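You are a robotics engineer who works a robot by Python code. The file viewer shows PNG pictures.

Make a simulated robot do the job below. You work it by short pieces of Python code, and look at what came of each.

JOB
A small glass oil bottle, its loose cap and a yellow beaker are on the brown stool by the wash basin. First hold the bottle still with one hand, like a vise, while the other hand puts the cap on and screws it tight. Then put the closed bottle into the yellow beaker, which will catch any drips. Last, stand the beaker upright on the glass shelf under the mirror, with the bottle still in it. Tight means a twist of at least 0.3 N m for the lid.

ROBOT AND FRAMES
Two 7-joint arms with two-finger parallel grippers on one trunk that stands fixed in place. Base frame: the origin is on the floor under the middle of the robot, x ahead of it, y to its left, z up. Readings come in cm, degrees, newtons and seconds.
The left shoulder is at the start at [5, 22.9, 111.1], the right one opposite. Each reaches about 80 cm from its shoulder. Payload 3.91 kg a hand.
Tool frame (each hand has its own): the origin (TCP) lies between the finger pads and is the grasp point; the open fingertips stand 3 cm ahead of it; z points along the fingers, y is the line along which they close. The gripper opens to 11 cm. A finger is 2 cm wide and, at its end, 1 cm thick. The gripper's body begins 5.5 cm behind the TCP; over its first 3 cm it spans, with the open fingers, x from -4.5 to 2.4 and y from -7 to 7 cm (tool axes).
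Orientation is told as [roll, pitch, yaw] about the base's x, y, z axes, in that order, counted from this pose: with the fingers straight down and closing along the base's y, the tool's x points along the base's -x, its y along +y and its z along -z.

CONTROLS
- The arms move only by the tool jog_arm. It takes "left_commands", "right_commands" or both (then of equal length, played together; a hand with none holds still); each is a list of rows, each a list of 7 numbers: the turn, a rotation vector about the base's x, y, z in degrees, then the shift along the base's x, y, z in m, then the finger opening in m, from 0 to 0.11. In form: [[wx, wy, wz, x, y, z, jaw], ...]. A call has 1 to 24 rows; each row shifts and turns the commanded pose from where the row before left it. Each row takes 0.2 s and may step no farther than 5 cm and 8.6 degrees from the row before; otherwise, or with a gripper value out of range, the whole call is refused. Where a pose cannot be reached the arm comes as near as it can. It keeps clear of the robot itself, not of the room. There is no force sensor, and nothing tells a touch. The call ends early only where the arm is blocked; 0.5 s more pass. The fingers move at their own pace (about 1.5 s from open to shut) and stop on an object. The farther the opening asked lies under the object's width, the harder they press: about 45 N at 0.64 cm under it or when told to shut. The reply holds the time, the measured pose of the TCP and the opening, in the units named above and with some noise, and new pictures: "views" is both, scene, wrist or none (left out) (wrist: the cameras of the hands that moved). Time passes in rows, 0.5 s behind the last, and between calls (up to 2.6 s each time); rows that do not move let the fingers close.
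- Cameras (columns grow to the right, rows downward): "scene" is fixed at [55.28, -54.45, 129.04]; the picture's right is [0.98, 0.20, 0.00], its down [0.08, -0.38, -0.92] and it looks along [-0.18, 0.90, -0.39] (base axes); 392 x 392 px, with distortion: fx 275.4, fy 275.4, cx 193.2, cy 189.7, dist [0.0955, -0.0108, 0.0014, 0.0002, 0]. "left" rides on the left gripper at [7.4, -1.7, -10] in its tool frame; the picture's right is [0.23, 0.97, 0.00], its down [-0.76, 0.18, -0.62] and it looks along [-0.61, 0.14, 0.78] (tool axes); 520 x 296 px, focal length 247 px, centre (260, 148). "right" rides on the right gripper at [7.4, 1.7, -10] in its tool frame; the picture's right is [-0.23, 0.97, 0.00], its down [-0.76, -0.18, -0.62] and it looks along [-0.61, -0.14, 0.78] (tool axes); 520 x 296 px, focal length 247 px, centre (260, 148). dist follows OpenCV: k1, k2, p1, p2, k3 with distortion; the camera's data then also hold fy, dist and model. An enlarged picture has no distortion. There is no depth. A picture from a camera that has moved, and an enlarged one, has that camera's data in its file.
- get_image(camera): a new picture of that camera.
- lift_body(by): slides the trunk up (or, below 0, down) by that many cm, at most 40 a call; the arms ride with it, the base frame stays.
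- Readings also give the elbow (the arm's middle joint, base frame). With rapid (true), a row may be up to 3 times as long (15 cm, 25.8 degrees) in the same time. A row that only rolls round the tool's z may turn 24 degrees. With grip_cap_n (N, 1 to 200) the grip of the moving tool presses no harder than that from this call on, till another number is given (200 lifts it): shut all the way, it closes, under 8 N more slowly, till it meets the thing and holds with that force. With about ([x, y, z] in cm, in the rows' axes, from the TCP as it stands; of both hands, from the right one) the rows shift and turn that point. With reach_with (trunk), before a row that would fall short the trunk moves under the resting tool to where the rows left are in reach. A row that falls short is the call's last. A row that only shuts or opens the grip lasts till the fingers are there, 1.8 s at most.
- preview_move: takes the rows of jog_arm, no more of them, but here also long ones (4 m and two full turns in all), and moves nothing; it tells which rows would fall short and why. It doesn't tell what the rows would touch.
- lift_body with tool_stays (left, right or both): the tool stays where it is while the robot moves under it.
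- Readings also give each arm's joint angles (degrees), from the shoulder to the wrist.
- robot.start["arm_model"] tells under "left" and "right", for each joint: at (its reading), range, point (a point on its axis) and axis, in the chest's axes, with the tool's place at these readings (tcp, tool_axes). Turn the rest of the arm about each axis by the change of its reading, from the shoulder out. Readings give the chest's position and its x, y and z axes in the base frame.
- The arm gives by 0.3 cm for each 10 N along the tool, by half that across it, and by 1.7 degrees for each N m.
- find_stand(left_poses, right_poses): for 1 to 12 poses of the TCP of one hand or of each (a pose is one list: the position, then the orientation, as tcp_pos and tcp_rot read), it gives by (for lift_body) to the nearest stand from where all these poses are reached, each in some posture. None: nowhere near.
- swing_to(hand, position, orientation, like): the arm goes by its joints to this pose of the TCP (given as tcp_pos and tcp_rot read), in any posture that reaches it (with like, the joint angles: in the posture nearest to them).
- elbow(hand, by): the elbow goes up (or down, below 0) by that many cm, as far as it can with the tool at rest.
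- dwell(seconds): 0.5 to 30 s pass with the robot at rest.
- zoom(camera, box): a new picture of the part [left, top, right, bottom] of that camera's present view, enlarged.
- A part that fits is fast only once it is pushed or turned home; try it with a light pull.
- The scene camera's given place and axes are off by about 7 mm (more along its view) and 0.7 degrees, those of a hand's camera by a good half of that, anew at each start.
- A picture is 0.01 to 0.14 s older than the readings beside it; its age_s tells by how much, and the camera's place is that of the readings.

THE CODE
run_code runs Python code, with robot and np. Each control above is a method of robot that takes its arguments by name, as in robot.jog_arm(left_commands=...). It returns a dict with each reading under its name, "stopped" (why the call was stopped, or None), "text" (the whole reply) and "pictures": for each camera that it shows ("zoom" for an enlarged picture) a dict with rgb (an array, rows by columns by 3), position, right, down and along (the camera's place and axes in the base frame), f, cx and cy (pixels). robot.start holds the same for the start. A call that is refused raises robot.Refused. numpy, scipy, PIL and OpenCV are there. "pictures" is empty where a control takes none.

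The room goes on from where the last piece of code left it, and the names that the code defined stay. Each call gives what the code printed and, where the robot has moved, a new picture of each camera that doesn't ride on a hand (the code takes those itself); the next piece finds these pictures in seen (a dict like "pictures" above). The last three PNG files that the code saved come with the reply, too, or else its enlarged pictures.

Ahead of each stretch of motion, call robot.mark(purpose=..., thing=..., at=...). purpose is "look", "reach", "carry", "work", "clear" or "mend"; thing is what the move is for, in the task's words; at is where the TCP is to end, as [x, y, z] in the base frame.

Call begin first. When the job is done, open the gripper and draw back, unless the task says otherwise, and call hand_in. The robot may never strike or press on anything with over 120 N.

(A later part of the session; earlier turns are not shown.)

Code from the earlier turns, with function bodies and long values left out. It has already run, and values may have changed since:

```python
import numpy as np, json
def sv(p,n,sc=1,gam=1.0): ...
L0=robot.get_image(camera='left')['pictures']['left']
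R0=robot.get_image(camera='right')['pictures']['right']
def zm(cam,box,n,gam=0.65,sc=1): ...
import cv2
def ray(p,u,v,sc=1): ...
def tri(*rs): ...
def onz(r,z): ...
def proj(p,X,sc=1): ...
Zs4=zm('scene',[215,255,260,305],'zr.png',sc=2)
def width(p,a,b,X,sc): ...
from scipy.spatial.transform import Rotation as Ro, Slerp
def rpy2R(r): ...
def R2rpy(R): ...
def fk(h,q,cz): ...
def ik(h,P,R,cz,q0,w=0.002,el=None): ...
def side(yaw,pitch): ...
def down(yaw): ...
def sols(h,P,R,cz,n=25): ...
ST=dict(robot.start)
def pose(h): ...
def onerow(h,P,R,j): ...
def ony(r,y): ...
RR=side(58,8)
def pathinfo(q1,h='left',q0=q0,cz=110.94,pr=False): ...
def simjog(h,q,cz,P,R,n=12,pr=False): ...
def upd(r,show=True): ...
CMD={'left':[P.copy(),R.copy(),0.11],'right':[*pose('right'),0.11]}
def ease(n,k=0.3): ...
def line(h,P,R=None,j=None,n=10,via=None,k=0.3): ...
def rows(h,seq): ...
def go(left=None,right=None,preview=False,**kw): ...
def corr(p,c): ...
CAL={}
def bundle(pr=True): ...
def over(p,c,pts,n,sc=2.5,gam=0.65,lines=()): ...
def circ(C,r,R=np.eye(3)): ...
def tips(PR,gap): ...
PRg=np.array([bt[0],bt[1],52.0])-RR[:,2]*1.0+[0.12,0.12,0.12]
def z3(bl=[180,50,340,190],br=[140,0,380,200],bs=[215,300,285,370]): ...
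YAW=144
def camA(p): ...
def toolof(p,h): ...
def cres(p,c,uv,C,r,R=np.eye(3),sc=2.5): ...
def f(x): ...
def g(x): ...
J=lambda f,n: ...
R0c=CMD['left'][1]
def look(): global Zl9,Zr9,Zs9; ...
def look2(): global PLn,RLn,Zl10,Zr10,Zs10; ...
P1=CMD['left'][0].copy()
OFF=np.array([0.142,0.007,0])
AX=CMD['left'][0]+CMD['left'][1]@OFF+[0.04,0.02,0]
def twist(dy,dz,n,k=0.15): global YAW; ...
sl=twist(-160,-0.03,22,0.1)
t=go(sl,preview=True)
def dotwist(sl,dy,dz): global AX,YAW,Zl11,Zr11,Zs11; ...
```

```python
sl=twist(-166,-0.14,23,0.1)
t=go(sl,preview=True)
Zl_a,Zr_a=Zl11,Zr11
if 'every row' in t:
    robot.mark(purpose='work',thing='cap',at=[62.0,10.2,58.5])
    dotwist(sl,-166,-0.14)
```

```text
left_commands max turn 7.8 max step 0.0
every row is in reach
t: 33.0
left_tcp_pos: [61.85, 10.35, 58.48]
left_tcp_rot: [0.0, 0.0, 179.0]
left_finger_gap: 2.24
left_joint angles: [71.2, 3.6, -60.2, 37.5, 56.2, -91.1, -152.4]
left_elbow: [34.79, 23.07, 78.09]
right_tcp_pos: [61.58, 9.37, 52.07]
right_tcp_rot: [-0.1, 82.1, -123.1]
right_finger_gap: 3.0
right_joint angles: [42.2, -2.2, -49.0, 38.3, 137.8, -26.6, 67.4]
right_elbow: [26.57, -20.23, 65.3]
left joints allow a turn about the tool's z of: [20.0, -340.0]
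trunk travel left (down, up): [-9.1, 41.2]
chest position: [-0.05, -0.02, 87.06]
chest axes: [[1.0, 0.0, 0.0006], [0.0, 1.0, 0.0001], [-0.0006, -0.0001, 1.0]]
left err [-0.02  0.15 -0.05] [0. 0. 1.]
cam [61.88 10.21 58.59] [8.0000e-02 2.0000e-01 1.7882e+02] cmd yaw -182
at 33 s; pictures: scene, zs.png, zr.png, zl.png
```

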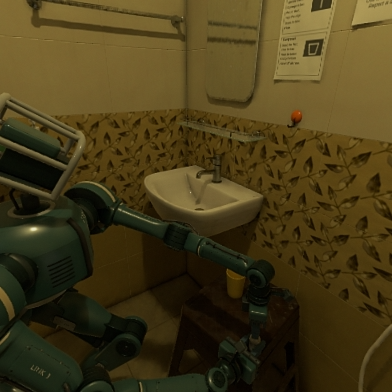

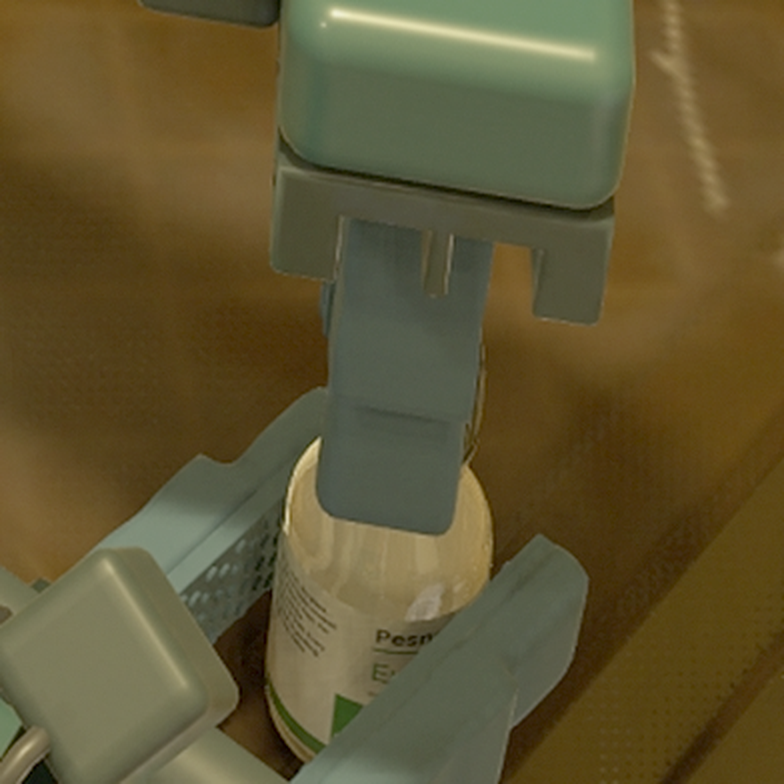

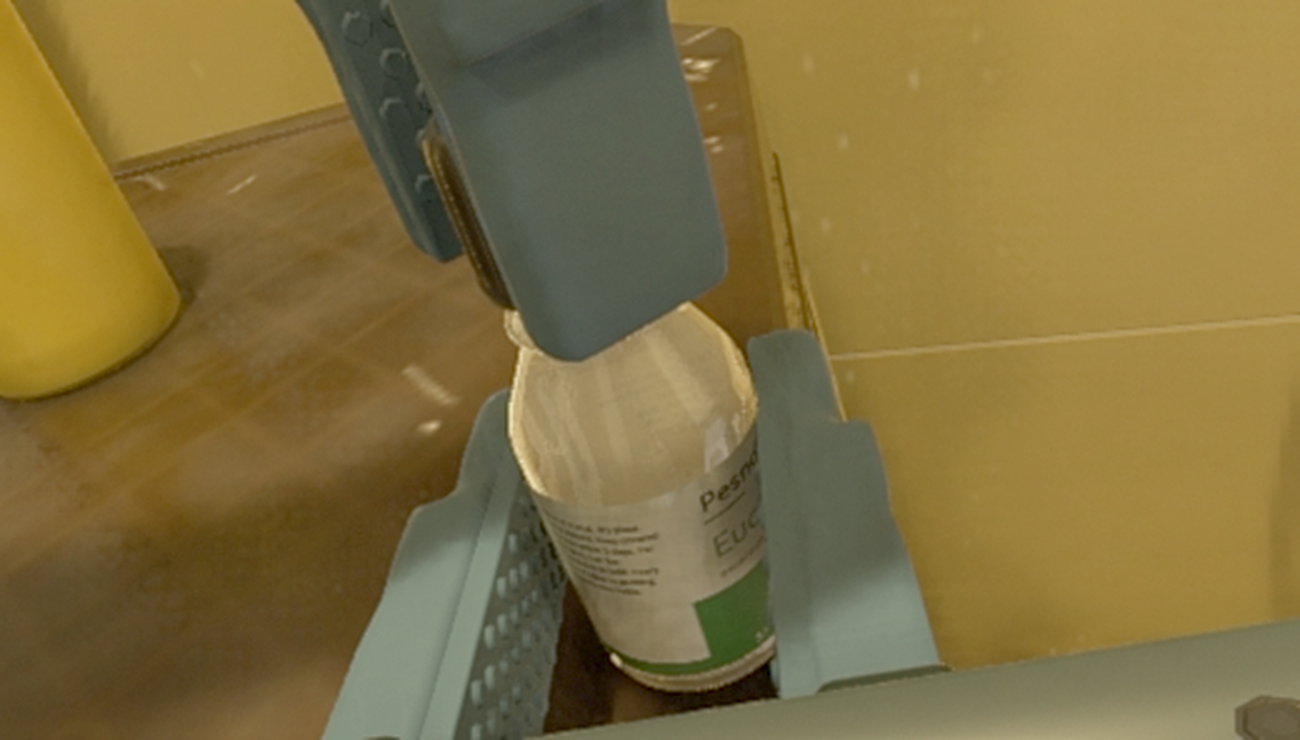

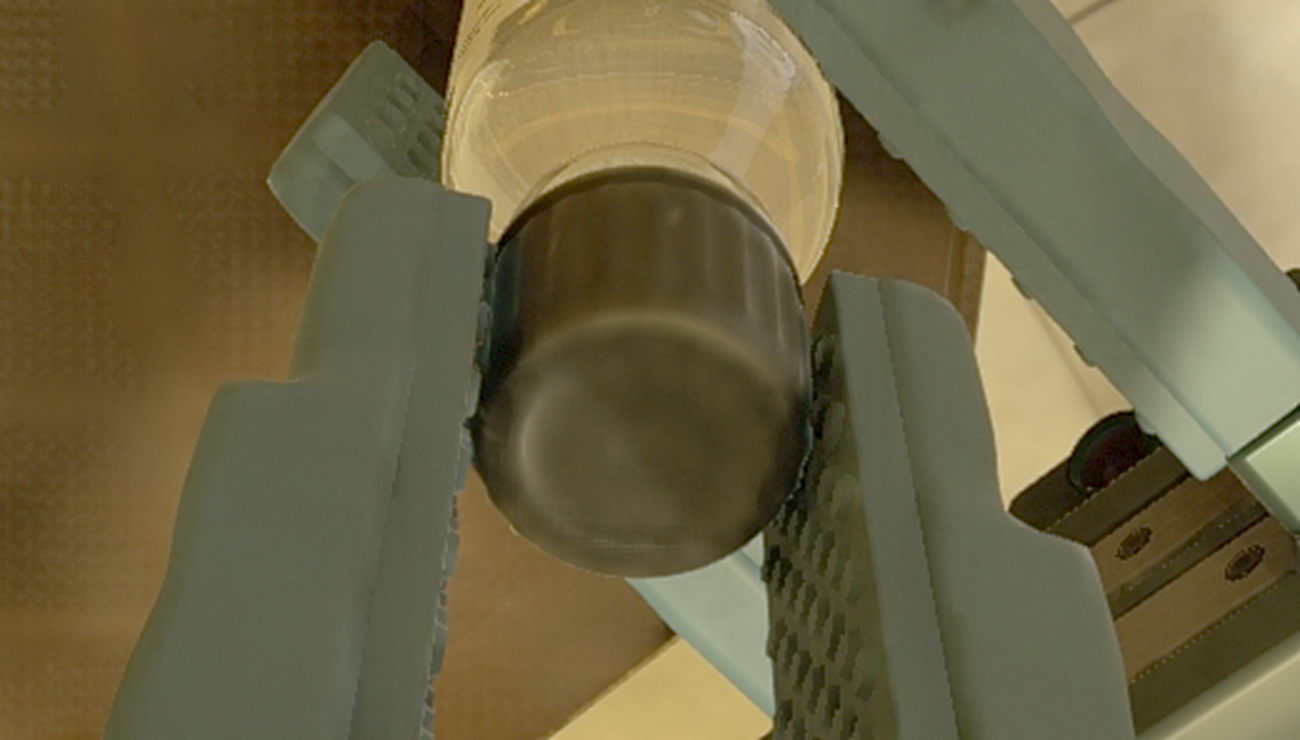

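```python
Lc=corr(L0,CAL['l']);Rc=corr(R0,CAL['r'])
for uv in [(538,273),(470,195),(440,157),(420,125),(408,100),(402,70),(403,40),(415,5)]: print('L',onz(ray(Lc,*uv,2),80))
for uv in [(935,172),(880,132),(830,90),(805,66),(793,45),(789,20),(792,0)]: print('R',onz(ray(Rc,*uv,2),80))
# check the IK drift model on the twist just done
q=np.array([63.3,-4.3,-26.4,38.8,21.7,-99.2,163.7]);p=fk('left',q,87.1)[0]
for y in np.linspace(144,-182,41): q,e=ik('left',p,down(y),87.1,q,w=0.003)
print('sim',q.round(),'real',ST['left_joint angles'])
q=np.array(ST['left_joint angles']);print(fk('left',q,87.06)[0],fk('left',q,87.06)[2][3])
for yend in (-182,-90,0,90):
    q=np.array(ST['left_joint angles']);p0=fk('left',q,98)[0]
    for s in np.linspace(0,1,21)[1:]: q,e=ik('left',p0+(np.array([55.2,32.7,69.5])-p0)*s,down(-182+(yend+182)*s),98,q,w=0.003)
    print(yend,q.round(),fk('left',q,98)[2][3].round(1))
```

```text
L [64.68 56.44 80.  ]
L [54.6  44.76 80.  ]
L [50.35 40.32 80.  ]
L [46.95 37.51 80.  ]
L [44.39 35.88 80.  ]
L [41.3  34.95 80.  ]
L [38.25 34.81 80.  ]
L [34.7  35.74 80.  ]
R [64.69 56.97 80.  ]
R [56.63 48.05 80.  ]
R [49.26 40.6  80.  ]
R [45.49 37.11 80.  ]
R [42.63 35.39 80.  ]
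R [39.69 34.64 80.  ]
R [37.62 34.76 80.  ]
sim [  72.    4.  -63.   39.   59.  -91. -153.] real [71.2, 3.6, -60.2, 37.5, 56.2, -91.1, -152.4]
[61.91543563 10.2571602  58.49837205] [34.71292152 23.12491359 78.00229567]
-182 [  59.   41.  -54.   71.   64.  -96. -161.] [26.7 41.9 86.5]
-90 [  53.   37.  -41.   71.   54. -101.  -72.] [26.5 40.3 83.9]
0 [  48.   29.  -25.   71.   40. -108.   12.] [26.5 37.3 80.8]
90 [  44.   18.   -7.   71.   20. -114.   91.] [27.  32.4 78.2]
at 33 s; pictures: none, as the robot has not moved
```

```python
RIM=np.array([[64.7,56.6],[55,45.5],[50.3,40.4],[46.9,37.6],[44.4,35.9],[41.3,34.8],[38.2,34.7],[34.7,35.5],[26.5,39],[16,49],[8,61.5],[7.3,71.5],[27.5,92.3]],np.float32)
def dbasin(X):
    d=-cv2.pointPolygonTest(RIM.reshape(-1,1,2),(float(X[0]),float(X[1])),True)
    dz=max(X[2]-81.4,68-X[2],0)
    if X[2]<78: d+= (78-max(X[2],68))*0.25
    return np.hypot(max(d,0),dz)
def clear(q,cz,h='left'):
    p,R,pts=fk(h,q,cz);c={}
    c['upper']=min(dbasin(pts[1]+(pts[3]-pts[1])*s) for s in np.linspace(0,1,8))-4.2
    c['elbow']=dbasin(pts[3])-6
    c['fore']=min(dbasin(pts[3]+(pts[5]-pts[3])*s) for s in np.linspace(0,1,16))-3.5
    c['wrist']=dbasin(pts[5])-4.5
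    c['hand']=min(dbasin(p+R@[x,y,z]) for x,y,z in [(a,b,c_) for a in(-2.5,2.5) for b in(-7,7) for c_ in(-5.5,-10.5)]+[(10.5,-3,-10.5),(10.5,0,-10.5),(-4.6,3,-6),(-4.6,-3,-6),(-4.6,3,-10),(-4.6,-3,-10),(0,7,3),(0,-7,3)])
    k=min(c,key=c.get);return k,round(float(c[k]),1)
def lowest(q,cz,h='left'):
    p,R,pts=fk(h,q,cz)
    for i in range(60):
        el=fk(h,q,cz)[2][3];q,e=ik(h,p,R,cz,q,w=0.003,el=el+[0,0,-1.0])
    return q
def simpath(q,cz,seq,pr=3):
    worst=('',99)
    for i,(P,R,j) in enumerate(seq):
        q,e=ik('left',P,R,cz,q,w=0.003);c=clear(q,cz)
        if c[1]<worst[1]: worst=c
        if pr and (i%pr==pr-1 or i==len(seq)-1): print('  ',P.round(),q.round(),'el',fk('left',q,cz)[2][3].round(),c,round(e,2))
    return q,worst
def seg(p0,r0,P,R,n=12,via=None,j=0):
    CMD['tmp']=[np.array(p0,float),r0,j];s=line('tmp',P,R,j,n,via);del CMD['tmp'];return s
qn=np.array(ST['left_joint angles']);p0=CMD['left'][0].copy()
for up in (11,):
  cz=87+up
  for yend in (-150,-100):
    ql=lowest(qn,cz);print('low',ql.round(),fk('left',ql,cz)[2][3].round(1))
    q,w=simpath(ql,cz,seg(p0+[0,0,up],down(-182),[55.2,32.7,69.5],down(yend)));print(w)
    q,w=simpath(q,cz,seg([55.2,32.7,69.5],down(yend),[55.2,32.7,58.8],down(yend),6));print(w)
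```

```text
low [  62.  -11.   -6.   38.    0. -100. -168.] [32.7 16.8 85.3]
   [61. 14. 70.] [  56.   -7.   -5.   49.   -0. -106. -167.] el [32. 19. 82.] ('elbow', 11.0) 0.0
   [59. 21. 70.] [  50.   -1.   -1.   62.   -0. -111. -165.] el [30. 22. 79.] ('elbow', 8.2) 0.0
   [56. 29. 70.] [  46.    4.    5.   69.   -1. -115. -162.] el [28. 25. 78.] ('fore', 4.5) 0.0
   [55. 33. 70.] [  45.    2.   16.   71.  -11. -115. -168.] el [28. 25. 78.] ('hand', 1.7) 0.0
('hand', 1.7)
   [55. 33. 64.] [  42.    2.   17.   66.  -10. -107. -167.] el [27. 24. 76.] ('fore', 2.5) 0.0
   [55. 33. 59.] [  40.    2.   18.   59.  -10.  -98. -166.] el [26. 25. 75.] ('fore', 2.6) 0.0
('hand', 1.7)
low [  62.  -11.   -6.   38.    0. -100. -168.] [32.7 16.8 85.3]
   [61. 14. 70.] [  56.   -8.   -3.   49.   -2. -106. -159.] el [32. 18. 82.] ('elbow', 11.4) 0.0
   [59. 21. 70.] [  50.   -4.    4.   62.   -6. -111. -143.] el [30. 21. 79.] ('elbow', 9.4) 0.0
   [56. 29. 70.] [  46.   -1.   12.   69.  -10. -114. -127.] el [29. 23. 78.] ('hand', 5.6) 0.0
   [55. 33. 70.] [  46.    1.   17.   71.  -13. -115. -119.] el [28. 24. 78.] ('hand', 0.6) 0.0
('hand', 0.6)
   [55. 33. 64.] [  42.    1.   18.   66.  -12. -107. -118.] el [27. 24. 76.] ('hand', 1.5) 0.0
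   [55. 33. 59.] [  40.    1.   19.   59.  -11.  -98. -117.] el [26. 24. 76.] ('fore', 2.7) 0.0
('hand', 0.6)
at 33 s; pictures: none, as the robot has not moved
```

```python
PRb=PRg-RR[:,2]*12+[0,0,0.5]
sr=[(PRg,RR,0.06)]+line('right',PRb,RR,0.06,n=7)
robot.mark(purpose='clear',thing='oil bottle',at=PRb.round(1).tolist())
r=go(None,sr,views='none')
Zl12,Zr12,Zs12=z3(bl=[215,70,305,160],br=[190,0,310,100],bs=[235,312,275,352])
sv(Zs12,'zs.png',2,0.6);sv(Zr12,'zr.png',2.5,0.6);sv(Zl12,'zl.png',2,0.55)
```

```text
t: 35.4
left_tcp_pos: [61.85, 10.33, 58.47]
left_tcp_rot: [0.1, 0.2, 177.7]
left_finger_gap: 2.23
left_joint angles: [71.1, 3.8, -60.3, 37.9, 56.3, -91.0, -153.5]
left_elbow: [35.0, 23.17, 78.14]
right_tcp_pos: [54.94, -0.45, 54.16]
right_tcp_rot: [-0.1, 82.1, -122.1]
right_finger_gap: 6.0
right_joint angles: [33.5, 24.9, -57.2, 76.0, 138.1, -17.5, 80.8]
right_elbow: [21.76, -34.33, 63.35]
right joints allow a turn about the tool's z of: [110.0, -270.0]
trunk travel left (down, up): [-9.1, 41.2]
chest position: [-0.05, -0.02, 87.01]
chest axes: [[1.0, 0.0, 0.0006], [0.0, 1.0, 0.0001], [-0.0006, -0.0001, 1.0]]
right err [-0.35  0.09 -0.27] [ 0.09 -0.04 -0.  ]
at 35 s; pictures: scene, zs.png, zr.png, zl.png
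```

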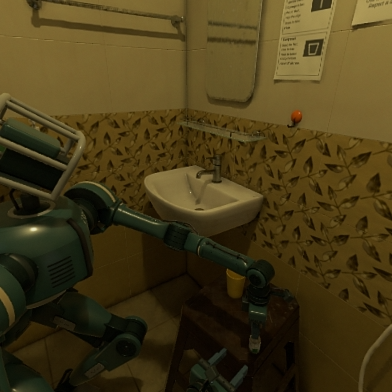

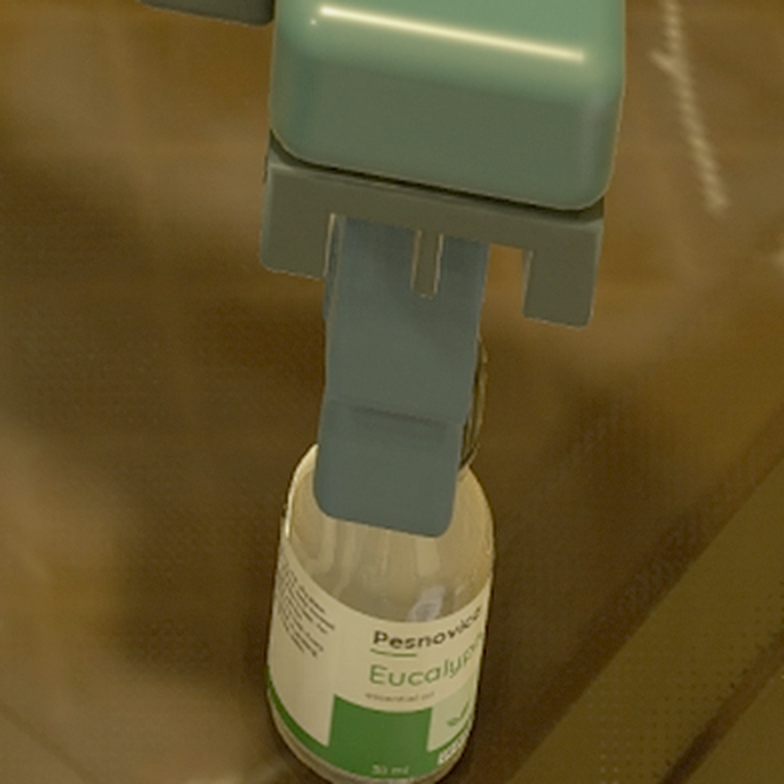

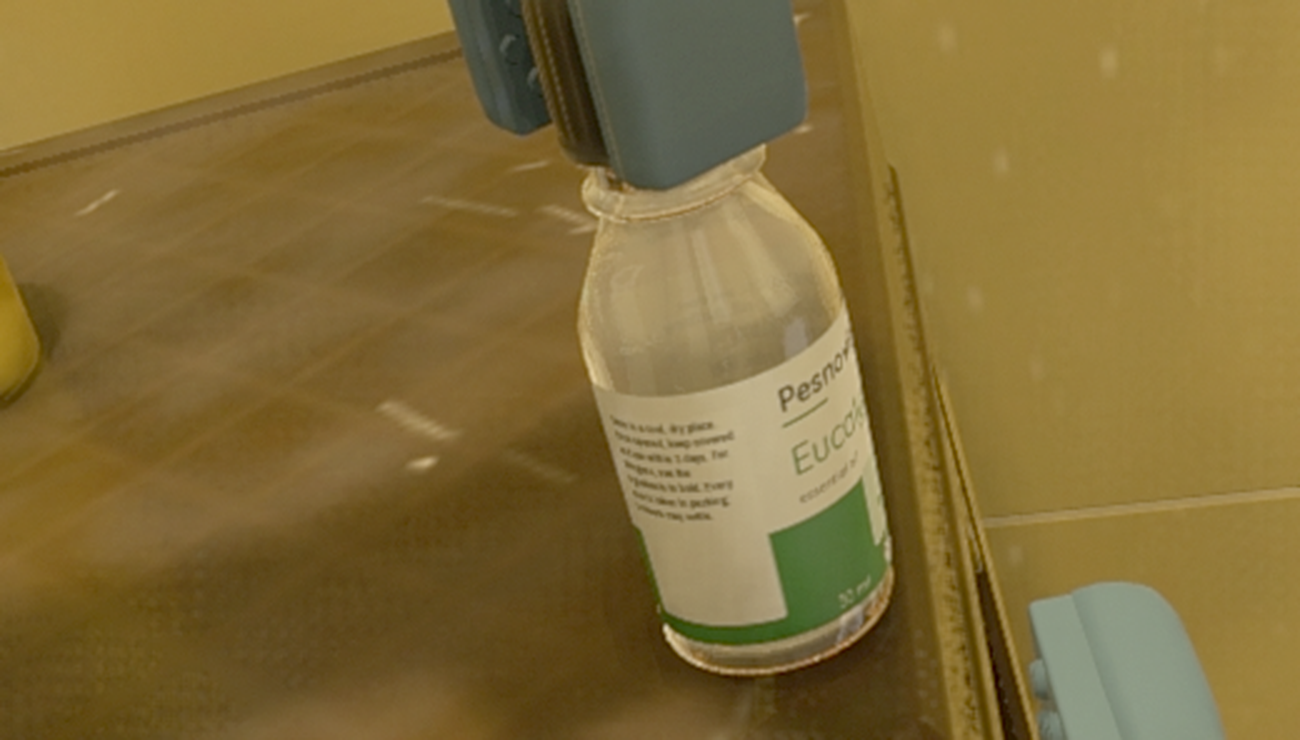

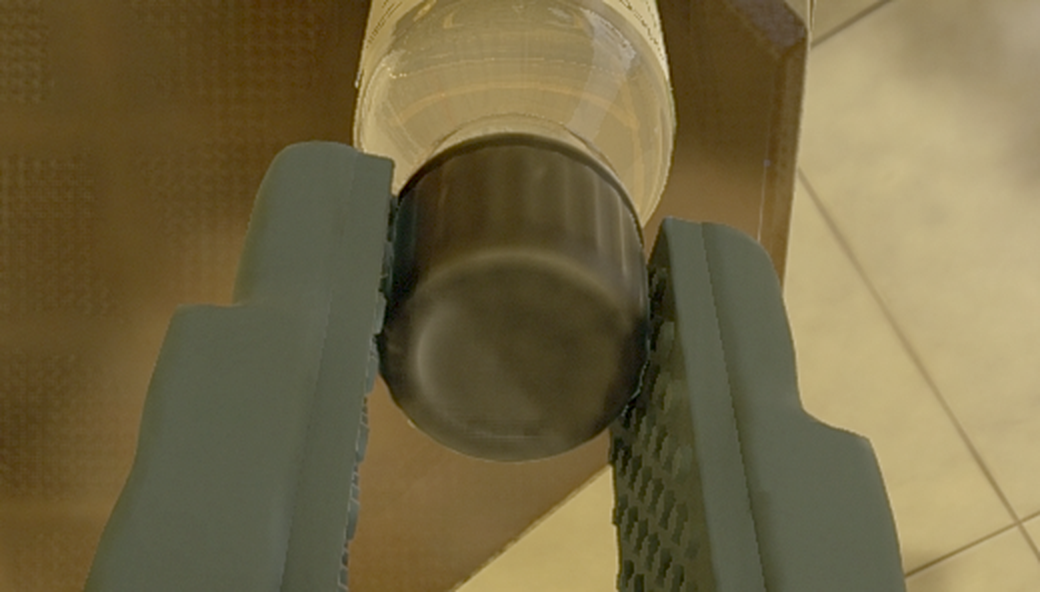

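```python
def lift(by,**kw):
    z0=ST['chest position'][2];r=upd(robot.lift_body(by=by,**kw));dz=ST['chest position'][2]-z0
    for h in CMD:
        if kw.get('tool_stays') not in (h,'both'): CMD[h][0][2]+=dz
    for h in CMD: print(h,'err',(pose(h)[0]-CMD[h][0]).round(2))
robot.mark(purpose='carry',thing='closed bottle',at=[55.2,32.7,58.8])
lift(11.3)
r=upd(robot.elbow(hand='left',by=-4))
Zl12,Zr12,Zs12=z3(bl=[0,0,520,296],br=[0,0,520,296],bs=[200,240,300,340])
sv(Zs12,'zs.png',2,0.6);sv(Zr12,'zr.png',2,0.6);sv(Zl12,'zl.png',2,0.55)
```

```text
t: 37.3
left_tcp_pos: [61.73, 10.09, 69.39]
left_tcp_rot: [0.1, 0.0, 177.7]
left_finger_gap: 2.23
left_joint angles: [71.6, 4.0, -63.0, 37.5, 58.9, -90.1, -153.2]
left_elbow: [34.85, 23.09, 89.41]
right_tcp_pos: [54.88, -0.55, 65.38]
right_tcp_rot: [-0.4, 82.1, -122.4]
right_finger_gap: 6.0
right_joint angles: [33.4, 24.8, -57.0, 75.8, 138.0, -17.7, 80.7]
right_elbow: [21.54, -34.1, 75.1]
trunk travel left (down, up): [-20.4, 29.9]
chest position: [-0.08, 0.0, 98.26]
chest axes: [[1.0, 0.0, 0.0], [0.0, 1.0, 0.0], [0.0, 0.0, 1.0]]
left err [-0.14 -0.11 -0.39]
right err [-0.41 -0.01 -0.3 ]
t: 38.9
left_tcp_pos: [61.74, 10.08, 69.44]
left_tcp_rot: [0.1, -0.1, 177.7]
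left_finger_gap: 2.23
left_joint angles: [62.8, -5.8, -22.3, 37.4, 17.5, -98.6, -164.0]
left_elbow: [33.22, 19.25, 86.04]
right_tcp_pos: [55.08, -0.49, 65.47]
right_tcp_rot: [-0.2, 82.0, -122.2]
right_finger_gap: 6.0
right_joint angles: [33.5, 24.8, -57.1, 75.9, 138.0, -17.6, 80.9]
right_elbow: [21.54, -34.1, 75.1]
trunk travel left (down, up): [-20.4, 29.9]
chest position: [-0.08, 0.0, 98.23]
chest axes: [[1.0, 0.0, 0.0], [0.0, 1.0, 0.0], [0.0, 0.0, 1.0]]
at 39 s; pictures: scene, zs.png, zr.png, zl.png
```

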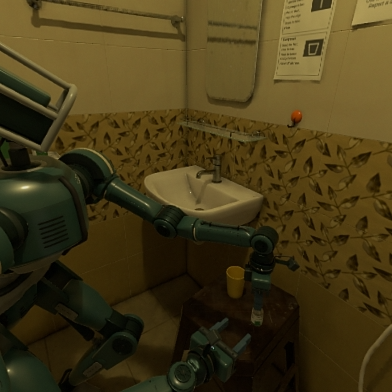

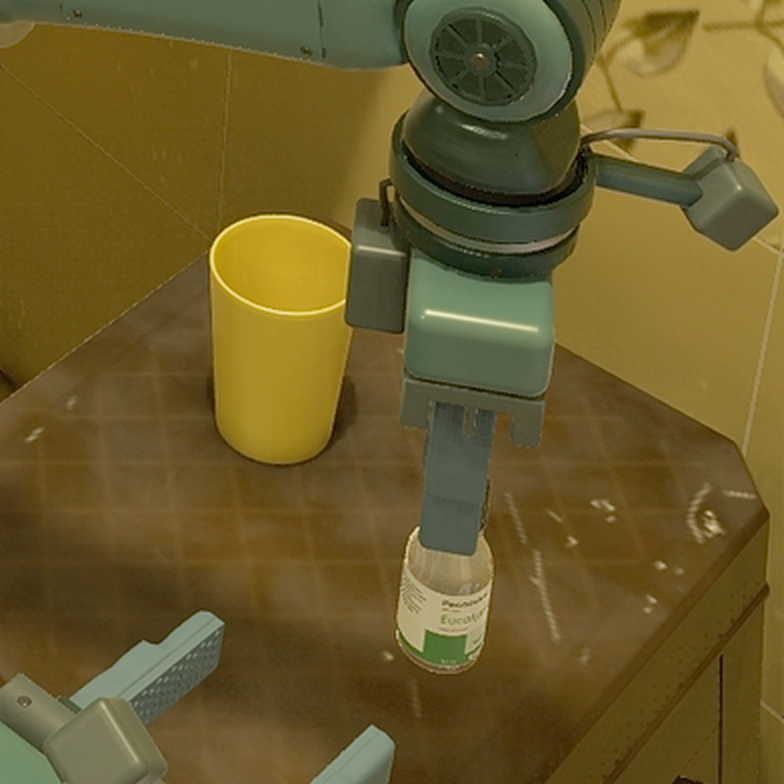

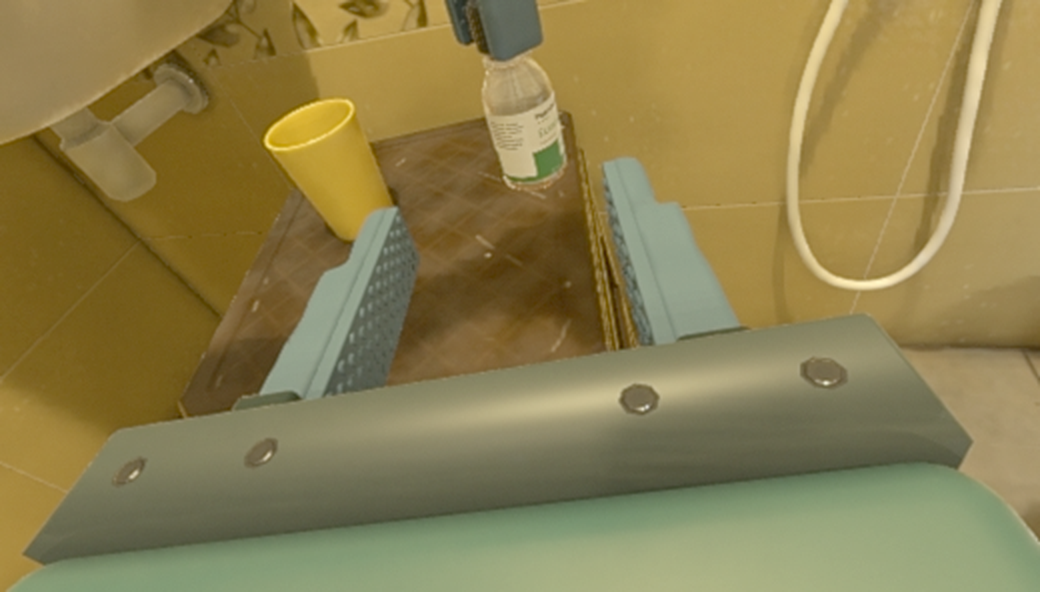

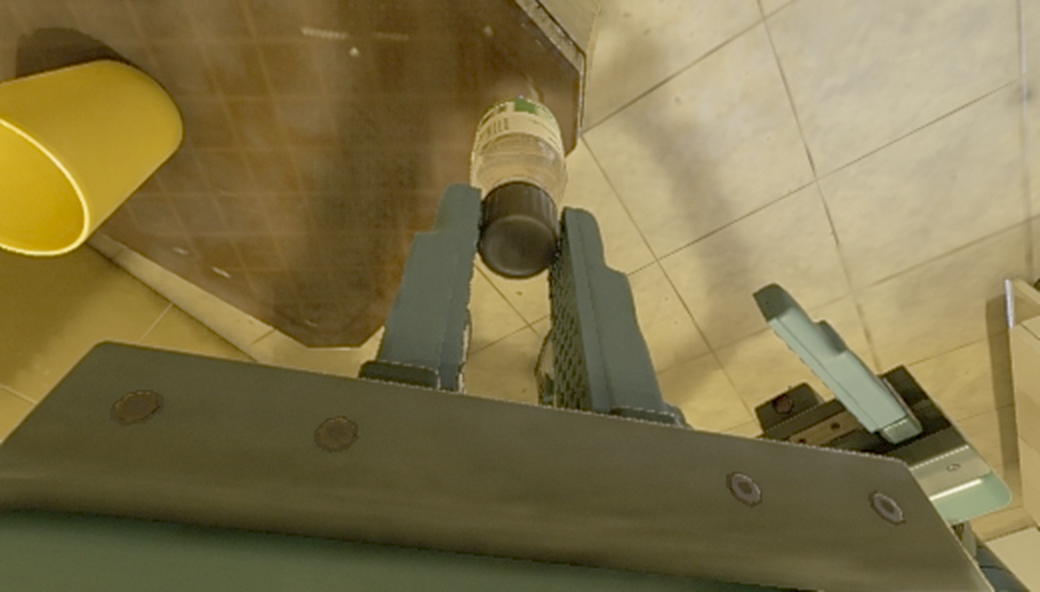

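```python
bk=np.array([55.17,32.71,58.62])
lnb=[circ(bk,3.6),circ([bk[0],bk[1],48.9],2.75),circ([bk[0],bk[1],49.3],2.65)]
Zr13=robot.zoom(camera='right',box=[110,35,230,130])['pictures']['zoom']
Zl13=robot.zoom(camera='left',box=[0,10,130,140])['pictures']['zoom']
over(Zs4,'s',[],'zs.png',2,lines=lnb);over(Zr13,'r',[],'zr.png',2,lines=lnb);over(Zl13,'l',[],'zl.png',2,lines=lnb)
CMD['left'][0]=pose('left')[0]+[0.03,0.05,0.12]
qn=np.array(ST['left_joint angles']);cz=98.23
for yend in (-160,-150,-135):
    print(yend)
    q,w=simpath(qn,cz,seg(CMD['left'][0],down(-182),[55.9,31.9,69.3],down(yend)),pr=4);print(w)
    q,w=simpath(q,cz,seg([55.9,31.9,69.3],down(yend),[55.2,32.7,58.8],down(yend),6));print(w)
```

```text
-160
   [60. 16. 69.] [  55.    2.  -20.   53.   18. -106. -161.] el [32. 23. 82.] ('elbow', 6.6) 0.0
   [58. 26. 69.] [  48.   12.  -14.   65.   19. -111. -159.] el [29. 29. 79.] ('elbow', 2.4) 0.0
   [56. 32. 69.] [  45.   18.   -9.   69.   20. -112. -158.] el [27. 32. 79.] ('fore', -0.5) 0.0
('fore', -0.5)
   [56. 32. 64.] [  41.   17.   -9.   65.   20. -105. -159.] el [26. 32. 77.] ('fore', -0.8) 0.0
   [55. 33. 59.] [  39.   17.   -9.   59.   19.  -97. -161.] el [25. 32. 76.] ('fore', -0.7) 0.0
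('fore', -0.9)
-150
   [60. 16. 69.] [  55.    2.  -19.   53.   17. -106. -158.] el [32. 23. 82.] ('elbow', 6.7) 0.0
   [58. 26. 69.] [  48.   11.  -12.   65.   18. -111. -153.] el [29. 28. 79.] ('elbow', 2.8) 0.0
   [56. 32. 69.] [  45.   16.   -7.   69.   18. -113. -150.] el [27. 31. 79.] ('fore', -0.2) 0.0
('fore', -0.2)
   [56. 32. 64.] [  41.   16.   -7.   65.   18. -105. -151.] el [26. 31. 77.] ('fore', -0.6) 0.0
   [55. 33. 59.] [  39.   16.   -7.   59.   17.  -97. -152.] el [25. 31. 76.] ('fore', -0.4) 0.0
('fore', -0.6)
-135
   [60. 16. 69.] [  55.    1.  -18.   53.   16. -106. -154.] el [31. 23. 82.] ('elbow', 6.8) 0.0
   [58. 26. 69.] [  48.   10.  -10.   65.   15. -112. -143.] el [29. 28. 79.] ('elbow', 3.3) 0.0
   [56. 32. 69.] [  45.   15.   -4.   69.   14. -113. -137.] el [28. 31. 78.] ('fore', 0.2) 0.0
('fore', 0.2)
   [56. 32. 64.] [  41.   14.   -4.   65.   14. -106. -138.] el [26. 31. 77.] ('fore', -0.1) 0.0
   [55. 33. 59.] [  38.   14.   -4.   59.   14.  -97. -139.] el [25. 30. 76.] ('fore', -0.0) 0.0
('fore', -0.2)
at 39 s; pictures: zs.png, zr.png, zl.png
```

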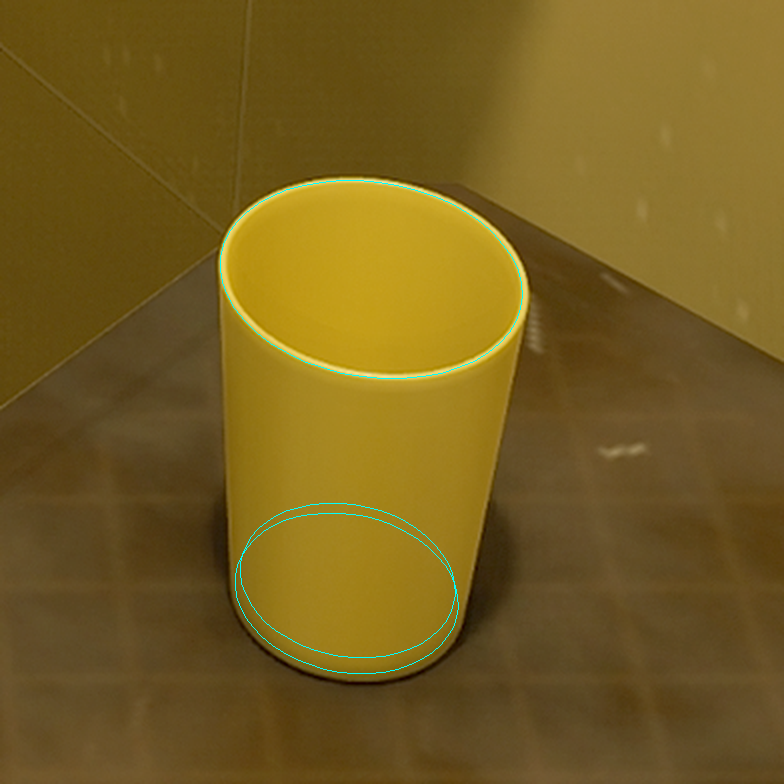

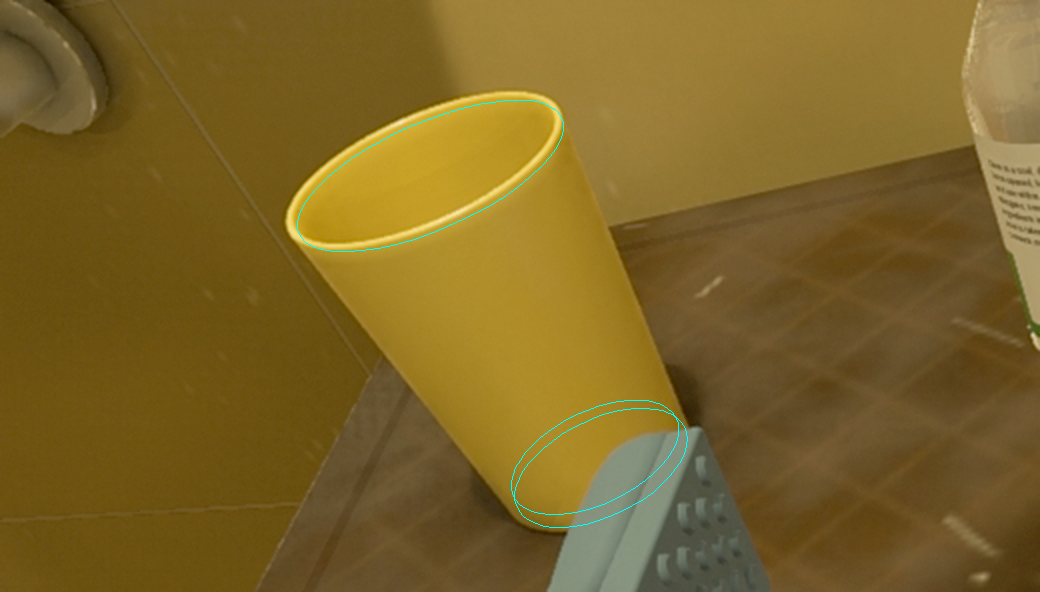

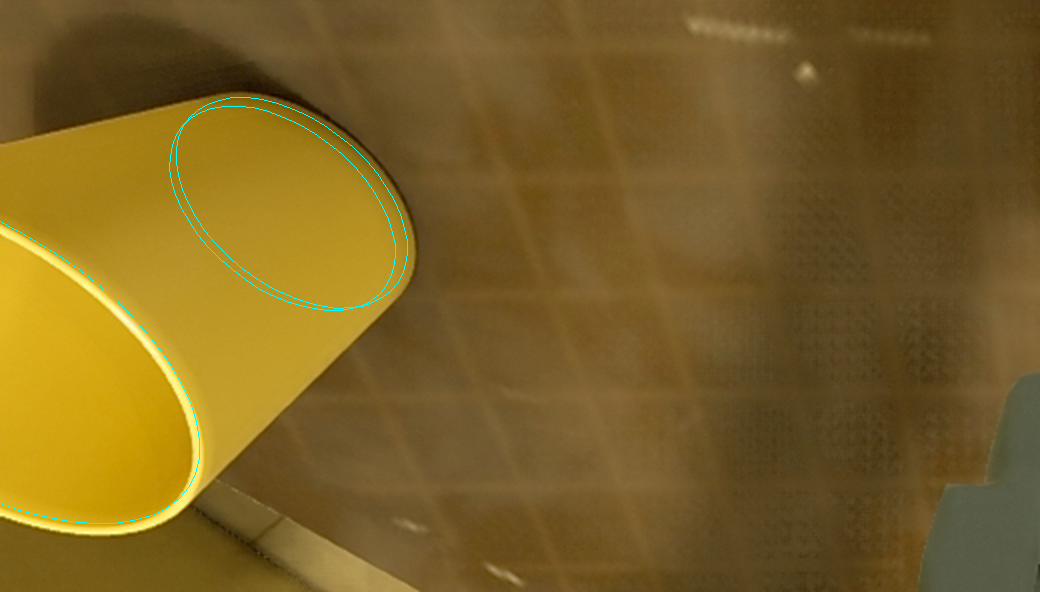

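```python
robot.mark(purpose='carry',thing='closed bottle',at=[55.2,32.7,58.8])
r=upd(robot.elbow(hand='left',by=-5))
qn=np.array(ST['left_joint angles'])
```

```text
t: 39.4
left_tcp_pos: [61.78, 10.13, 69.52]
left_tcp_rot: [0.1, 0.0, 177.7]
left_finger_gap: 2.23
left_joint angles: [62.8, -5.8, -22.5, 37.4, 17.6, -98.6, -163.9]
left_elbow: [33.22, 19.25, 86.04]
left hand out of reach, approached as far as the arm can: row 1
right_tcp_pos: [55.09, -0.49, 65.46]
right_tcp_rot: [-0.2, 82.1, -122.2]
right_finger_gap: 6.0
right_joint angles: [33.5, 24.8, -57.1, 75.9, 138.0, -17.7, 80.9]
right_elbow: [21.54, -34.1, 75.1]
trunk travel left (down, up): [-20.4, 29.9]
chest position: [-0.08, 0.0, 98.23]
chest axes: [[1.0, 0.0, -0.0001], [0.0, 1.0, 0.0], [0.0001, 0.0, 1.0]]
at 39 s; pictures: scene
```

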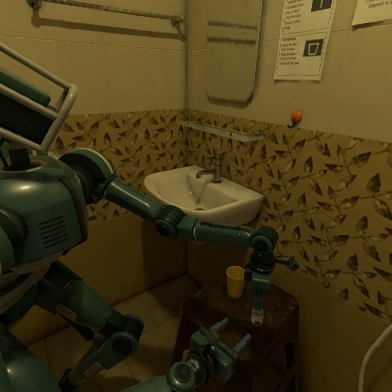

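```python
def lean(yaw,t,az=-65):
    d=np.array([np.cos(np.radians(az)),np.sin(np.radians(az)),0]);ax=np.cross([0,0,1.],d)
    return Ro.from_rotvec(ax*t,degrees=True).as_matrix()@down(yaw)
BOT=np.array([0.22,0.0,9.65])  # bottle's bottom centre in the tool frame
for yend,t1,t2,az in ((-140,12,5,-65),(-140,12,5,-90),(-125,14,6,-75),(-110,14,6,-65),(-125,14,0,-75)):
    R1_=lean(yend,t1,az);R2_=lean(yend,t2,az)
    Pe=np.array([55.3,32.5,59.8])-R1_@BOT;Pf=np.array([55.17,32.71,49.2])-R2_@BOT+(R2_[:,2]*[1,1,0])*5.5
    print(yend,t1,t2,az,Pe.round(1),Pf.round(1))
    q,w=simpath(qn,cz,seg(CMD['left'][0],down(-182),Pe,R1_),pr=12);print(w)
    q,w=simpath(q,cz,seg(Pe,R1_,Pf,R2_,6),pr=2);print(w)
print('unwind')
q=qn.copy();p0=CMD['left'][0];S_=[(p0+(np.array([55.5,32.3,69.3])-p0)*s**2,down(-182+317*s),0) for s in np.linspace(0,1,41)[1:]]
q,w=simpath(q,cz,S_,pr=8);print(w)
q,w=simpath(q,cz,seg([55.5,32.3,69.3],down(135),[55.2,32.7,58.8],down(135),6));print(w)
```

```text
-140 12 5 -65 [56.  30.5 69.2] [55.2 32.2 58.8]
   [56. 31. 69.] [  49.   16.  -18.   64.   15. -115. -135.] el [29. 31. 80.] ('elbow', 0.6) 0.0
('elbow', 0.6)
   [56. 31. 66.] [  46.   16.  -17.   63.   15. -110. -135.] el [28. 31. 79.] ('elbow', 0.8) 0.0
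   [55. 32. 62.] [  42.   17.  -16.   61.   17. -103. -137.] el [27. 31. 77.] ('fore', 0.6) 0.0
   [55. 32. 59.] [  40.   17.  -14.   58.   18.  -98. -138.] el [26. 31. 77.] ('fore', 0.3) 0.0
('fore', 0.3)
-140 12 5 -90 [55.1 30.4 69.2] [55.  32.2 58.8]
   [55. 30. 69.] [  43.   14.  -13.   73.    8. -115. -137.] el [27. 30. 78.] ('elbow', 2.2) 0.0
('elbow', 2.2)
   [55. 31. 66.] [  41.   14.  -12.   71.    9. -110. -137.] el [26. 30. 77.] ('fore', 2.1) 0.0
   [55. 32. 62.] [  39.   14.  -10.   66.   11. -103. -139.] el [25. 30. 76.] ('fore', 1.4) 0.0
   [55. 32. 59.] [  38.   14.   -9.   61.   12.  -98. -140.] el [25. 30. 76.] ('fore', 1.2) 0.0
('fore', 1.2)
-125 14 6 -75 [55.8 30.1 69.1] [55.2 32.1 58.8]
   [56. 30. 69.] [  48.   16.  -19.   67.   12. -115. -119.] el [28. 31. 79.] ('elbow', 1.0) 0.0
('elbow', 1.0)
   [56. 31. 66.] [  45.   16.  -18.   65.   13. -110. -119.] el [27. 31. 78.] ('elbow', 1.1) 0.0
   [55. 32. 62.] [  42.   16.  -16.   62.   15. -103. -121.] el [26. 31. 77.] ('fore', 1.0) 0.0
   [55. 32. 59.] [  40.   17.  -15.   59.   17.  -98. -122.] el [26. 31. 77.] ('fore', 0.6) 0.0
('fore', 0.6)
-110 14 6 -65 [56.2 30.2 69.1] [55.3 32.1 58.8]
   [56. 30. 69.] [  50.   15.  -20.   62.   13. -115. -104.] el [29. 30. 80.] ('elbow', 0.9) 0.0
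('elbow', 0.9)
   [56. 31. 66.] [  47.   16.  -19.   62.   15. -110. -105.] el [28. 31. 79.] ('elbow', 0.9) 0.0
   [56. 32. 62.] [  43.   16.  -17.   59.   16. -103. -106.] el [27. 31. 78.] ('fore', 0.9) 0.0
   [55. 32. 59.] [  41.   17.  -16.   57.   17.  -98. -107.] el [26. 31. 77.] ('fore', 0.5) 0.0
('fore', 0.5)
-125 14 0 -75 [55.8 30.1 69.1] [55.  32.5 58.8]
   [56. 30. 69.] [  48.   16.  -19.   67.   12. -115. -119.] el [28. 31. 79.] ('elbow', 1.0) 0.0
('elbow', 1.0)
   [56. 31. 66.] [  44.   16.  -17.   66.   15. -110. -120.] el [27. 31. 78.] ('elbow', 1.0) 0.0
   [55. 32. 62.] [  41.   17.  -13.   63.   18. -102. -122.] el [26. 32. 77.] ('fore', 0.0) 0.0
   [55. 33. 59.] [  39.   18.  -11.   60.   21.  -97. -125.] el [25. 32. 76.] ('fore', -0.7) 0.0
('fore', -0.7)
unwind
   [62. 11. 70.] [  60.   -8.  -13.   41.    7. -101. -104.] el [33. 18. 85.] ('elbow', 11.6) 0.0
   [61. 14. 70.] [  56.   -9.   -2.   48.   -4. -105.  -47.] el [32. 18. 83.] ('elbow', 12.0) 0.0
   [60. 18. 69.] [  52.  -11.   11.   57.  -16. -108.    5.] el [30. 17. 81.] ('elbow', 12.8) 0.0
   [58. 24. 69.] [  51.  -13.   25.   65.  -28. -109.   55.] el [30. 17. 80.] ('hand', 10.0) 0.0
   [56. 32. 69.] [  52.  -12.   39.   70.  -39. -107.  103.] el [30. 18. 81.] ('hand', 4.8) 0.0
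('hand', 4.8)
   [55. 32. 64.] [  49.  -11.   41.   66.  -37. -100.  104.] el [29. 18. 79.] ('fore', 4.7) 0.0
   [55. 33. 59.] [ 46.  -9.  42.  59. -35. -93. 106.] el [28. 19. 78.] ('fore', 4.3) 0.0
('fore', 4.3)
at 39 s; pictures: none, as the robot has not moved
```

```python
qb=q.copy()
def sided(yaw,pitch): return side(yaw,pitch)@np.diag([-1.,-1,1])
SH=np.array([46.8,65,105.85+7.4])
for nm,Rg,Rs in (('up20',side(20,45),side(30,45)),('up30',side(30,45),side(35,45)),('dn40',sided(40,45),sided(45,45))):
    print(nm)
    q,w=simpath(qb,cz,seg([55.2,32.7,58.8],down(135),[55.2,32.7,63],down(135),3),pr=0)
    q,w=simpath(q,cz,seg([55.2,32.7,63],down(135),[55.2,32.7,56.2],Rg,12,via=[[55.2,32.7,64]]),pr=4);print(w)
    q,w=simpath(q,cz,seg([55.2,32.7,56.2],Rg,[53,30,108],Rg,16,via=[[55.5,31,66],[57,24,85]]),pr=4);print(w)
    q,w=simpath(q,cz,seg([53,30,108],Rg,SH+[0,0,4],Rs,12,via=[[48,42,120]]),pr=4);print(w)
    q,w=simpath(q,cz,seg(SH+[0,0,4],Rs,SH,Rs,3),pr=4);print(w)
```

```text
up20
   [55. 33. 63.] [ 44. -17.  47.  78. -32. -90. 114.] el [27. 15. 77.] ('wrist', 1.5) 0.0
   [55. 33. 60.] [ 32. -23.  46.  88. -20. -68. 136.] el [22. 12. 74.] ('wrist', 0.9) 0.0
   [55. 33. 56.] [ 22. -23.  41.  86. -17. -46. 160.] el [17. 12. 72.] ('hand', 4.0) 0.0
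('wrist', 0.2)
   [55. 31. 62.] [ 21. -23.  32.  95. -20. -57. 166.] el [17. 12. 72.] ('hand', 3.4) 0.0
   [56. 28. 77.] [ 30. -23.  21. 109. -29. -82. 170.] el [21. 11. 74.] ('hand', 4.1) 0.0
   [55. 28. 96.] [  57.  -20.   17.  109.  -39. -108.  165.] el [31. 13. 84.] ('hand', 14.0) 0.0
   [ 53.  30. 108.] [  80.  -21.   25.  100.  -50. -115.  156.] el [34. 13. 95.] ('elbow', 20.2) 0.0
('hand', 3.2)
   [ 50.  38. 114.] [  94.  -14.   33.   93.  -56. -115.  147.] el [ 35.  17. 102.] ('elbow', 21.4) 0.0
   [ 48.  53. 118.] [ 105.    6.   39.   75.  -53. -110.  142.] el [ 34.  28. 108.] ('elbow', 21.5) 0.0
   [ 47.  65. 117.] [113.  23.  42.  51. -50. -99. 144.] el [ 30.  36. 111.] ('upper', 22.1) 0.0
('elbow', 20.5)
   [ 47.  65. 113.] [ 106.   21.   46.   61.  -48. -100.  140.] el [ 32.  36. 107.] ('elbow', 20.0) 0.0
('elbow', 20.0)
up30
   [55. 33. 63.] [ 43. -18.  46.  79. -33. -89. 117.] el [27. 15. 77.] ('wrist', 1.9) 0.0
   [55. 33. 60.] [ 30. -23.  42.  88. -25. -66. 148.] el [21. 12. 74.] ('hand', 2.3) 0.0
   [55. 33. 56.] [ 23. -23.  40.  84. -25. -44. 172.] el [18. 12. 72.] ('hand', 3.9) 1.54
('wrist', 1.1)
   [55. 31. 62.] [ 23. -23.  34.  94. -25. -56. 172.] el [18. 12. 72.] ('hand', 2.5) 2.57
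   [56. 28. 77.] [ 32. -23.  23. 108. -33. -82. 172.] el [22. 12. 75.] ('hand', 2.9) 3.33
   [55. 28. 96.] [  57.  -23.   16.  107.  -48. -105.  172.] el [30. 11. 84.] ('hand', 13.7) 0.32
   [ 53.  30. 108.] [  78.  -19.   19.   98.  -54. -115.  166.] el [34. 13. 94.] ('elbow', 19.0) 0.0
('hand', 1.8)
   [ 50.  38. 114.] [  91.  -12.   28.   92.  -58. -115.  156.] el [ 35.  17. 101.] ('elbow', 20.0) 0.0
   [ 48.  53. 118.] [ 103.    7.   35.   75.  -53. -110.  149.] el [ 34.  28. 107.] ('elbow', 20.3) 0.0
   [ 47.  65. 117.] [111.  23.  39.  53. -49. -99. 149.] el [ 31.  36. 110.] ('upper', 21.6) 0.0
('elbow', 19.3)
   [ 47.  65. 113.] [103.  22.  42.  63. -47. -99. 145.] el [ 32.  36. 106.] ('elbow', 18.9) 0.0
('elbow', 18.9)
dn40
   [55. 33. 63.] [ 41. -12.  29.  71. -39. -94.  85.] el [26. 18. 76.] ('hand', 6.4) 0.0
   [55. 33. 60.] [ 25.  -8.  13.  79. -36. -77.  58.] el [20. 19. 71.] ('hand', 5.9) 0.0
   [55. 33. 56.] [ 15.  -1.   4.  81. -31. -60.  43.] el [15. 22. 69.] ('hand', 5.5) 0.0
('fore', 4.8)
   [55. 31. 62.] [ 17.  -3.   3.  90. -31. -70.  38.] el [16. 21. 69.] ('hand', 5.2) 0.0
   [56. 28. 77.] [ 29.  -6.  -0. 103. -34. -93.  28.] el [22. 19. 72.] ('hand', 5.9) 0.0
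   [55. 28. 96.] [  55.  -10.    1.  103.  -41. -115.   13.] el [31. 18. 82.] ('elbow', 12.0) 0.0
   [ 53.  30. 108.] [  77.  -18.   15.   95.  -58. -115.   -4.] el [34. 14. 94.] ('elbow', 18.5) 0.0
('hand', 5.0)
   [ 50.  38. 114.] [  89.  -11.   23.   90.  -61. -115.  -14.] el [ 36.  18. 100.] ('elbow', 18.9) 0.0
   [ 48.  53. 118.] [ 101.    7.   30.   75.  -55. -109.  -22.] el [ 35.  28. 106.] ('elbow', 19.2) 0.0
   [ 47.  65. 117.] [108.  23.  35.  54. -51. -98. -22.] el [ 31.  36. 109.] ('upper', 21.0) 0.0
('elbow', 18.7)
   [ 47.  65. 113.] [101.  21.  38.  63. -49. -98. -25.] el [ 33.  35. 105.] ('elbow', 17.7) 0.0
('elbow', 17.7)
at 39 s; pictures: none, as the robot has not moved
```

```python
p0=CMD['left'][0].copy();R_in=down(132)
Pe=np.array([55.17,32.65,69.6])-R_in@[0.22,0,0]
sr_=ease(24,0.2)
sp_=np.clip((np.arange(1,25)/24.),0,1);sp_=sp_**1.5;sp_=3*sp_**2-2*sp_**3
sl=[(p0+(Pe-p0)*b,down(-182+314*a),0.0) for a,b in zip(sr_,sp_)]
q,w=simpath(qn,cz,sl,pr=4);print(w)
t=go(sl,preview=True)
if 'every row' in t and w[1]>3:
    robot.mark(purpose='carry',thing='closed bottle',at=[55.0,32.8,58.9])
    r=go(sl,views='none',rapid=True)
    print(clear(np.array(ST['left_joint angles']),ST['chest position'][2]))
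    Zl14,Zr14,Zs14=z3(bl=[150,0,370,190],br=[90,0,250,130],bs=[190,215,290,315])
    P,R=pose('left');lb=[circ(P+R@BOT,1.6,R)]
    over(Zs14,'s',[],'zs.png',2,lines=lnb+lb);over(Zr14,'r',[],'zr.png',2,lines=lnb+lb);over(Zl14,'l',[],'zl.png',2.5,lines=lnb+lb)
```

```text
[62. 10. 70.] [  62.   -7.  -17.   39.   12. -100. -131.] el [33. 19. 85.] ('elbow', 11.4) 0.0
   [61. 12. 70.] [  58.   -8.   -7.   45.    2. -103.  -75.] el [32. 18. 84.] ('elbow', 11.7) 0.0
   [60. 17. 70.] [  53.  -10.    5.   55.  -10. -108.  -23.] el [31. 18. 81.] ('elbow', 12.1) 0.0
   [58. 23. 70.] [  50.  -11.   18.   64.  -22. -110.   24.] el [30. 18. 80.] ('hand', 11.4) 0.0
   [56. 30. 70.] [  51.  -12.   32.   70.  -34. -110.   71.] el [30. 18. 80.] ('hand', 6.4) 0.0
   [55. 33. 70.] [  52.  -12.   40.   71.  -39. -108.   98.] el [30. 18. 81.] ('hand', 4.3) 0.0
('hand', 4.3)
left_commands max turn 15.3 max step 0.018
every row is in reach
t: 44.5
left_tcp_pos: [55.09, 32.69, 69.47]
left_tcp_rot: [0.0, -0.2, 131.9]
left_finger_gap: 2.23
left_joint angles: [51.9, -11.3, 38.8, 71.0, -38.3, -108.2, 99.0]
left_elbow: [30.27, 18.17, 81.05]
right_tcp_pos: [55.08, -0.49, 65.46]
right_tcp_rot: [-0.3, 82.1, -122.2]
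right_finger_gap: 6.0
right_joint angles: [33.4, 24.7, -56.9, 75.6, 138.0, -17.8, 80.6]
right_elbow: [21.9, -33.96, 74.93]
left joints allow a turn about the tool's z of: [320.0, -80.0]
trunk travel left (down, up): [-20.4, 29.9]
chest position: [0.05, -0.11, 98.45]
chest axes: [[1.0, 0.0, -0.0001], [0.0, 1.0, -0.0001], [0.0001, 0.0001, 1.0]]
left err [ 0.07 -0.12 -0.13] [ 0.15  0.13 -0.1 ]
('hand', 4.4)
at 45 s; pictures: scene, zs.png, zr.png, zl.png
```

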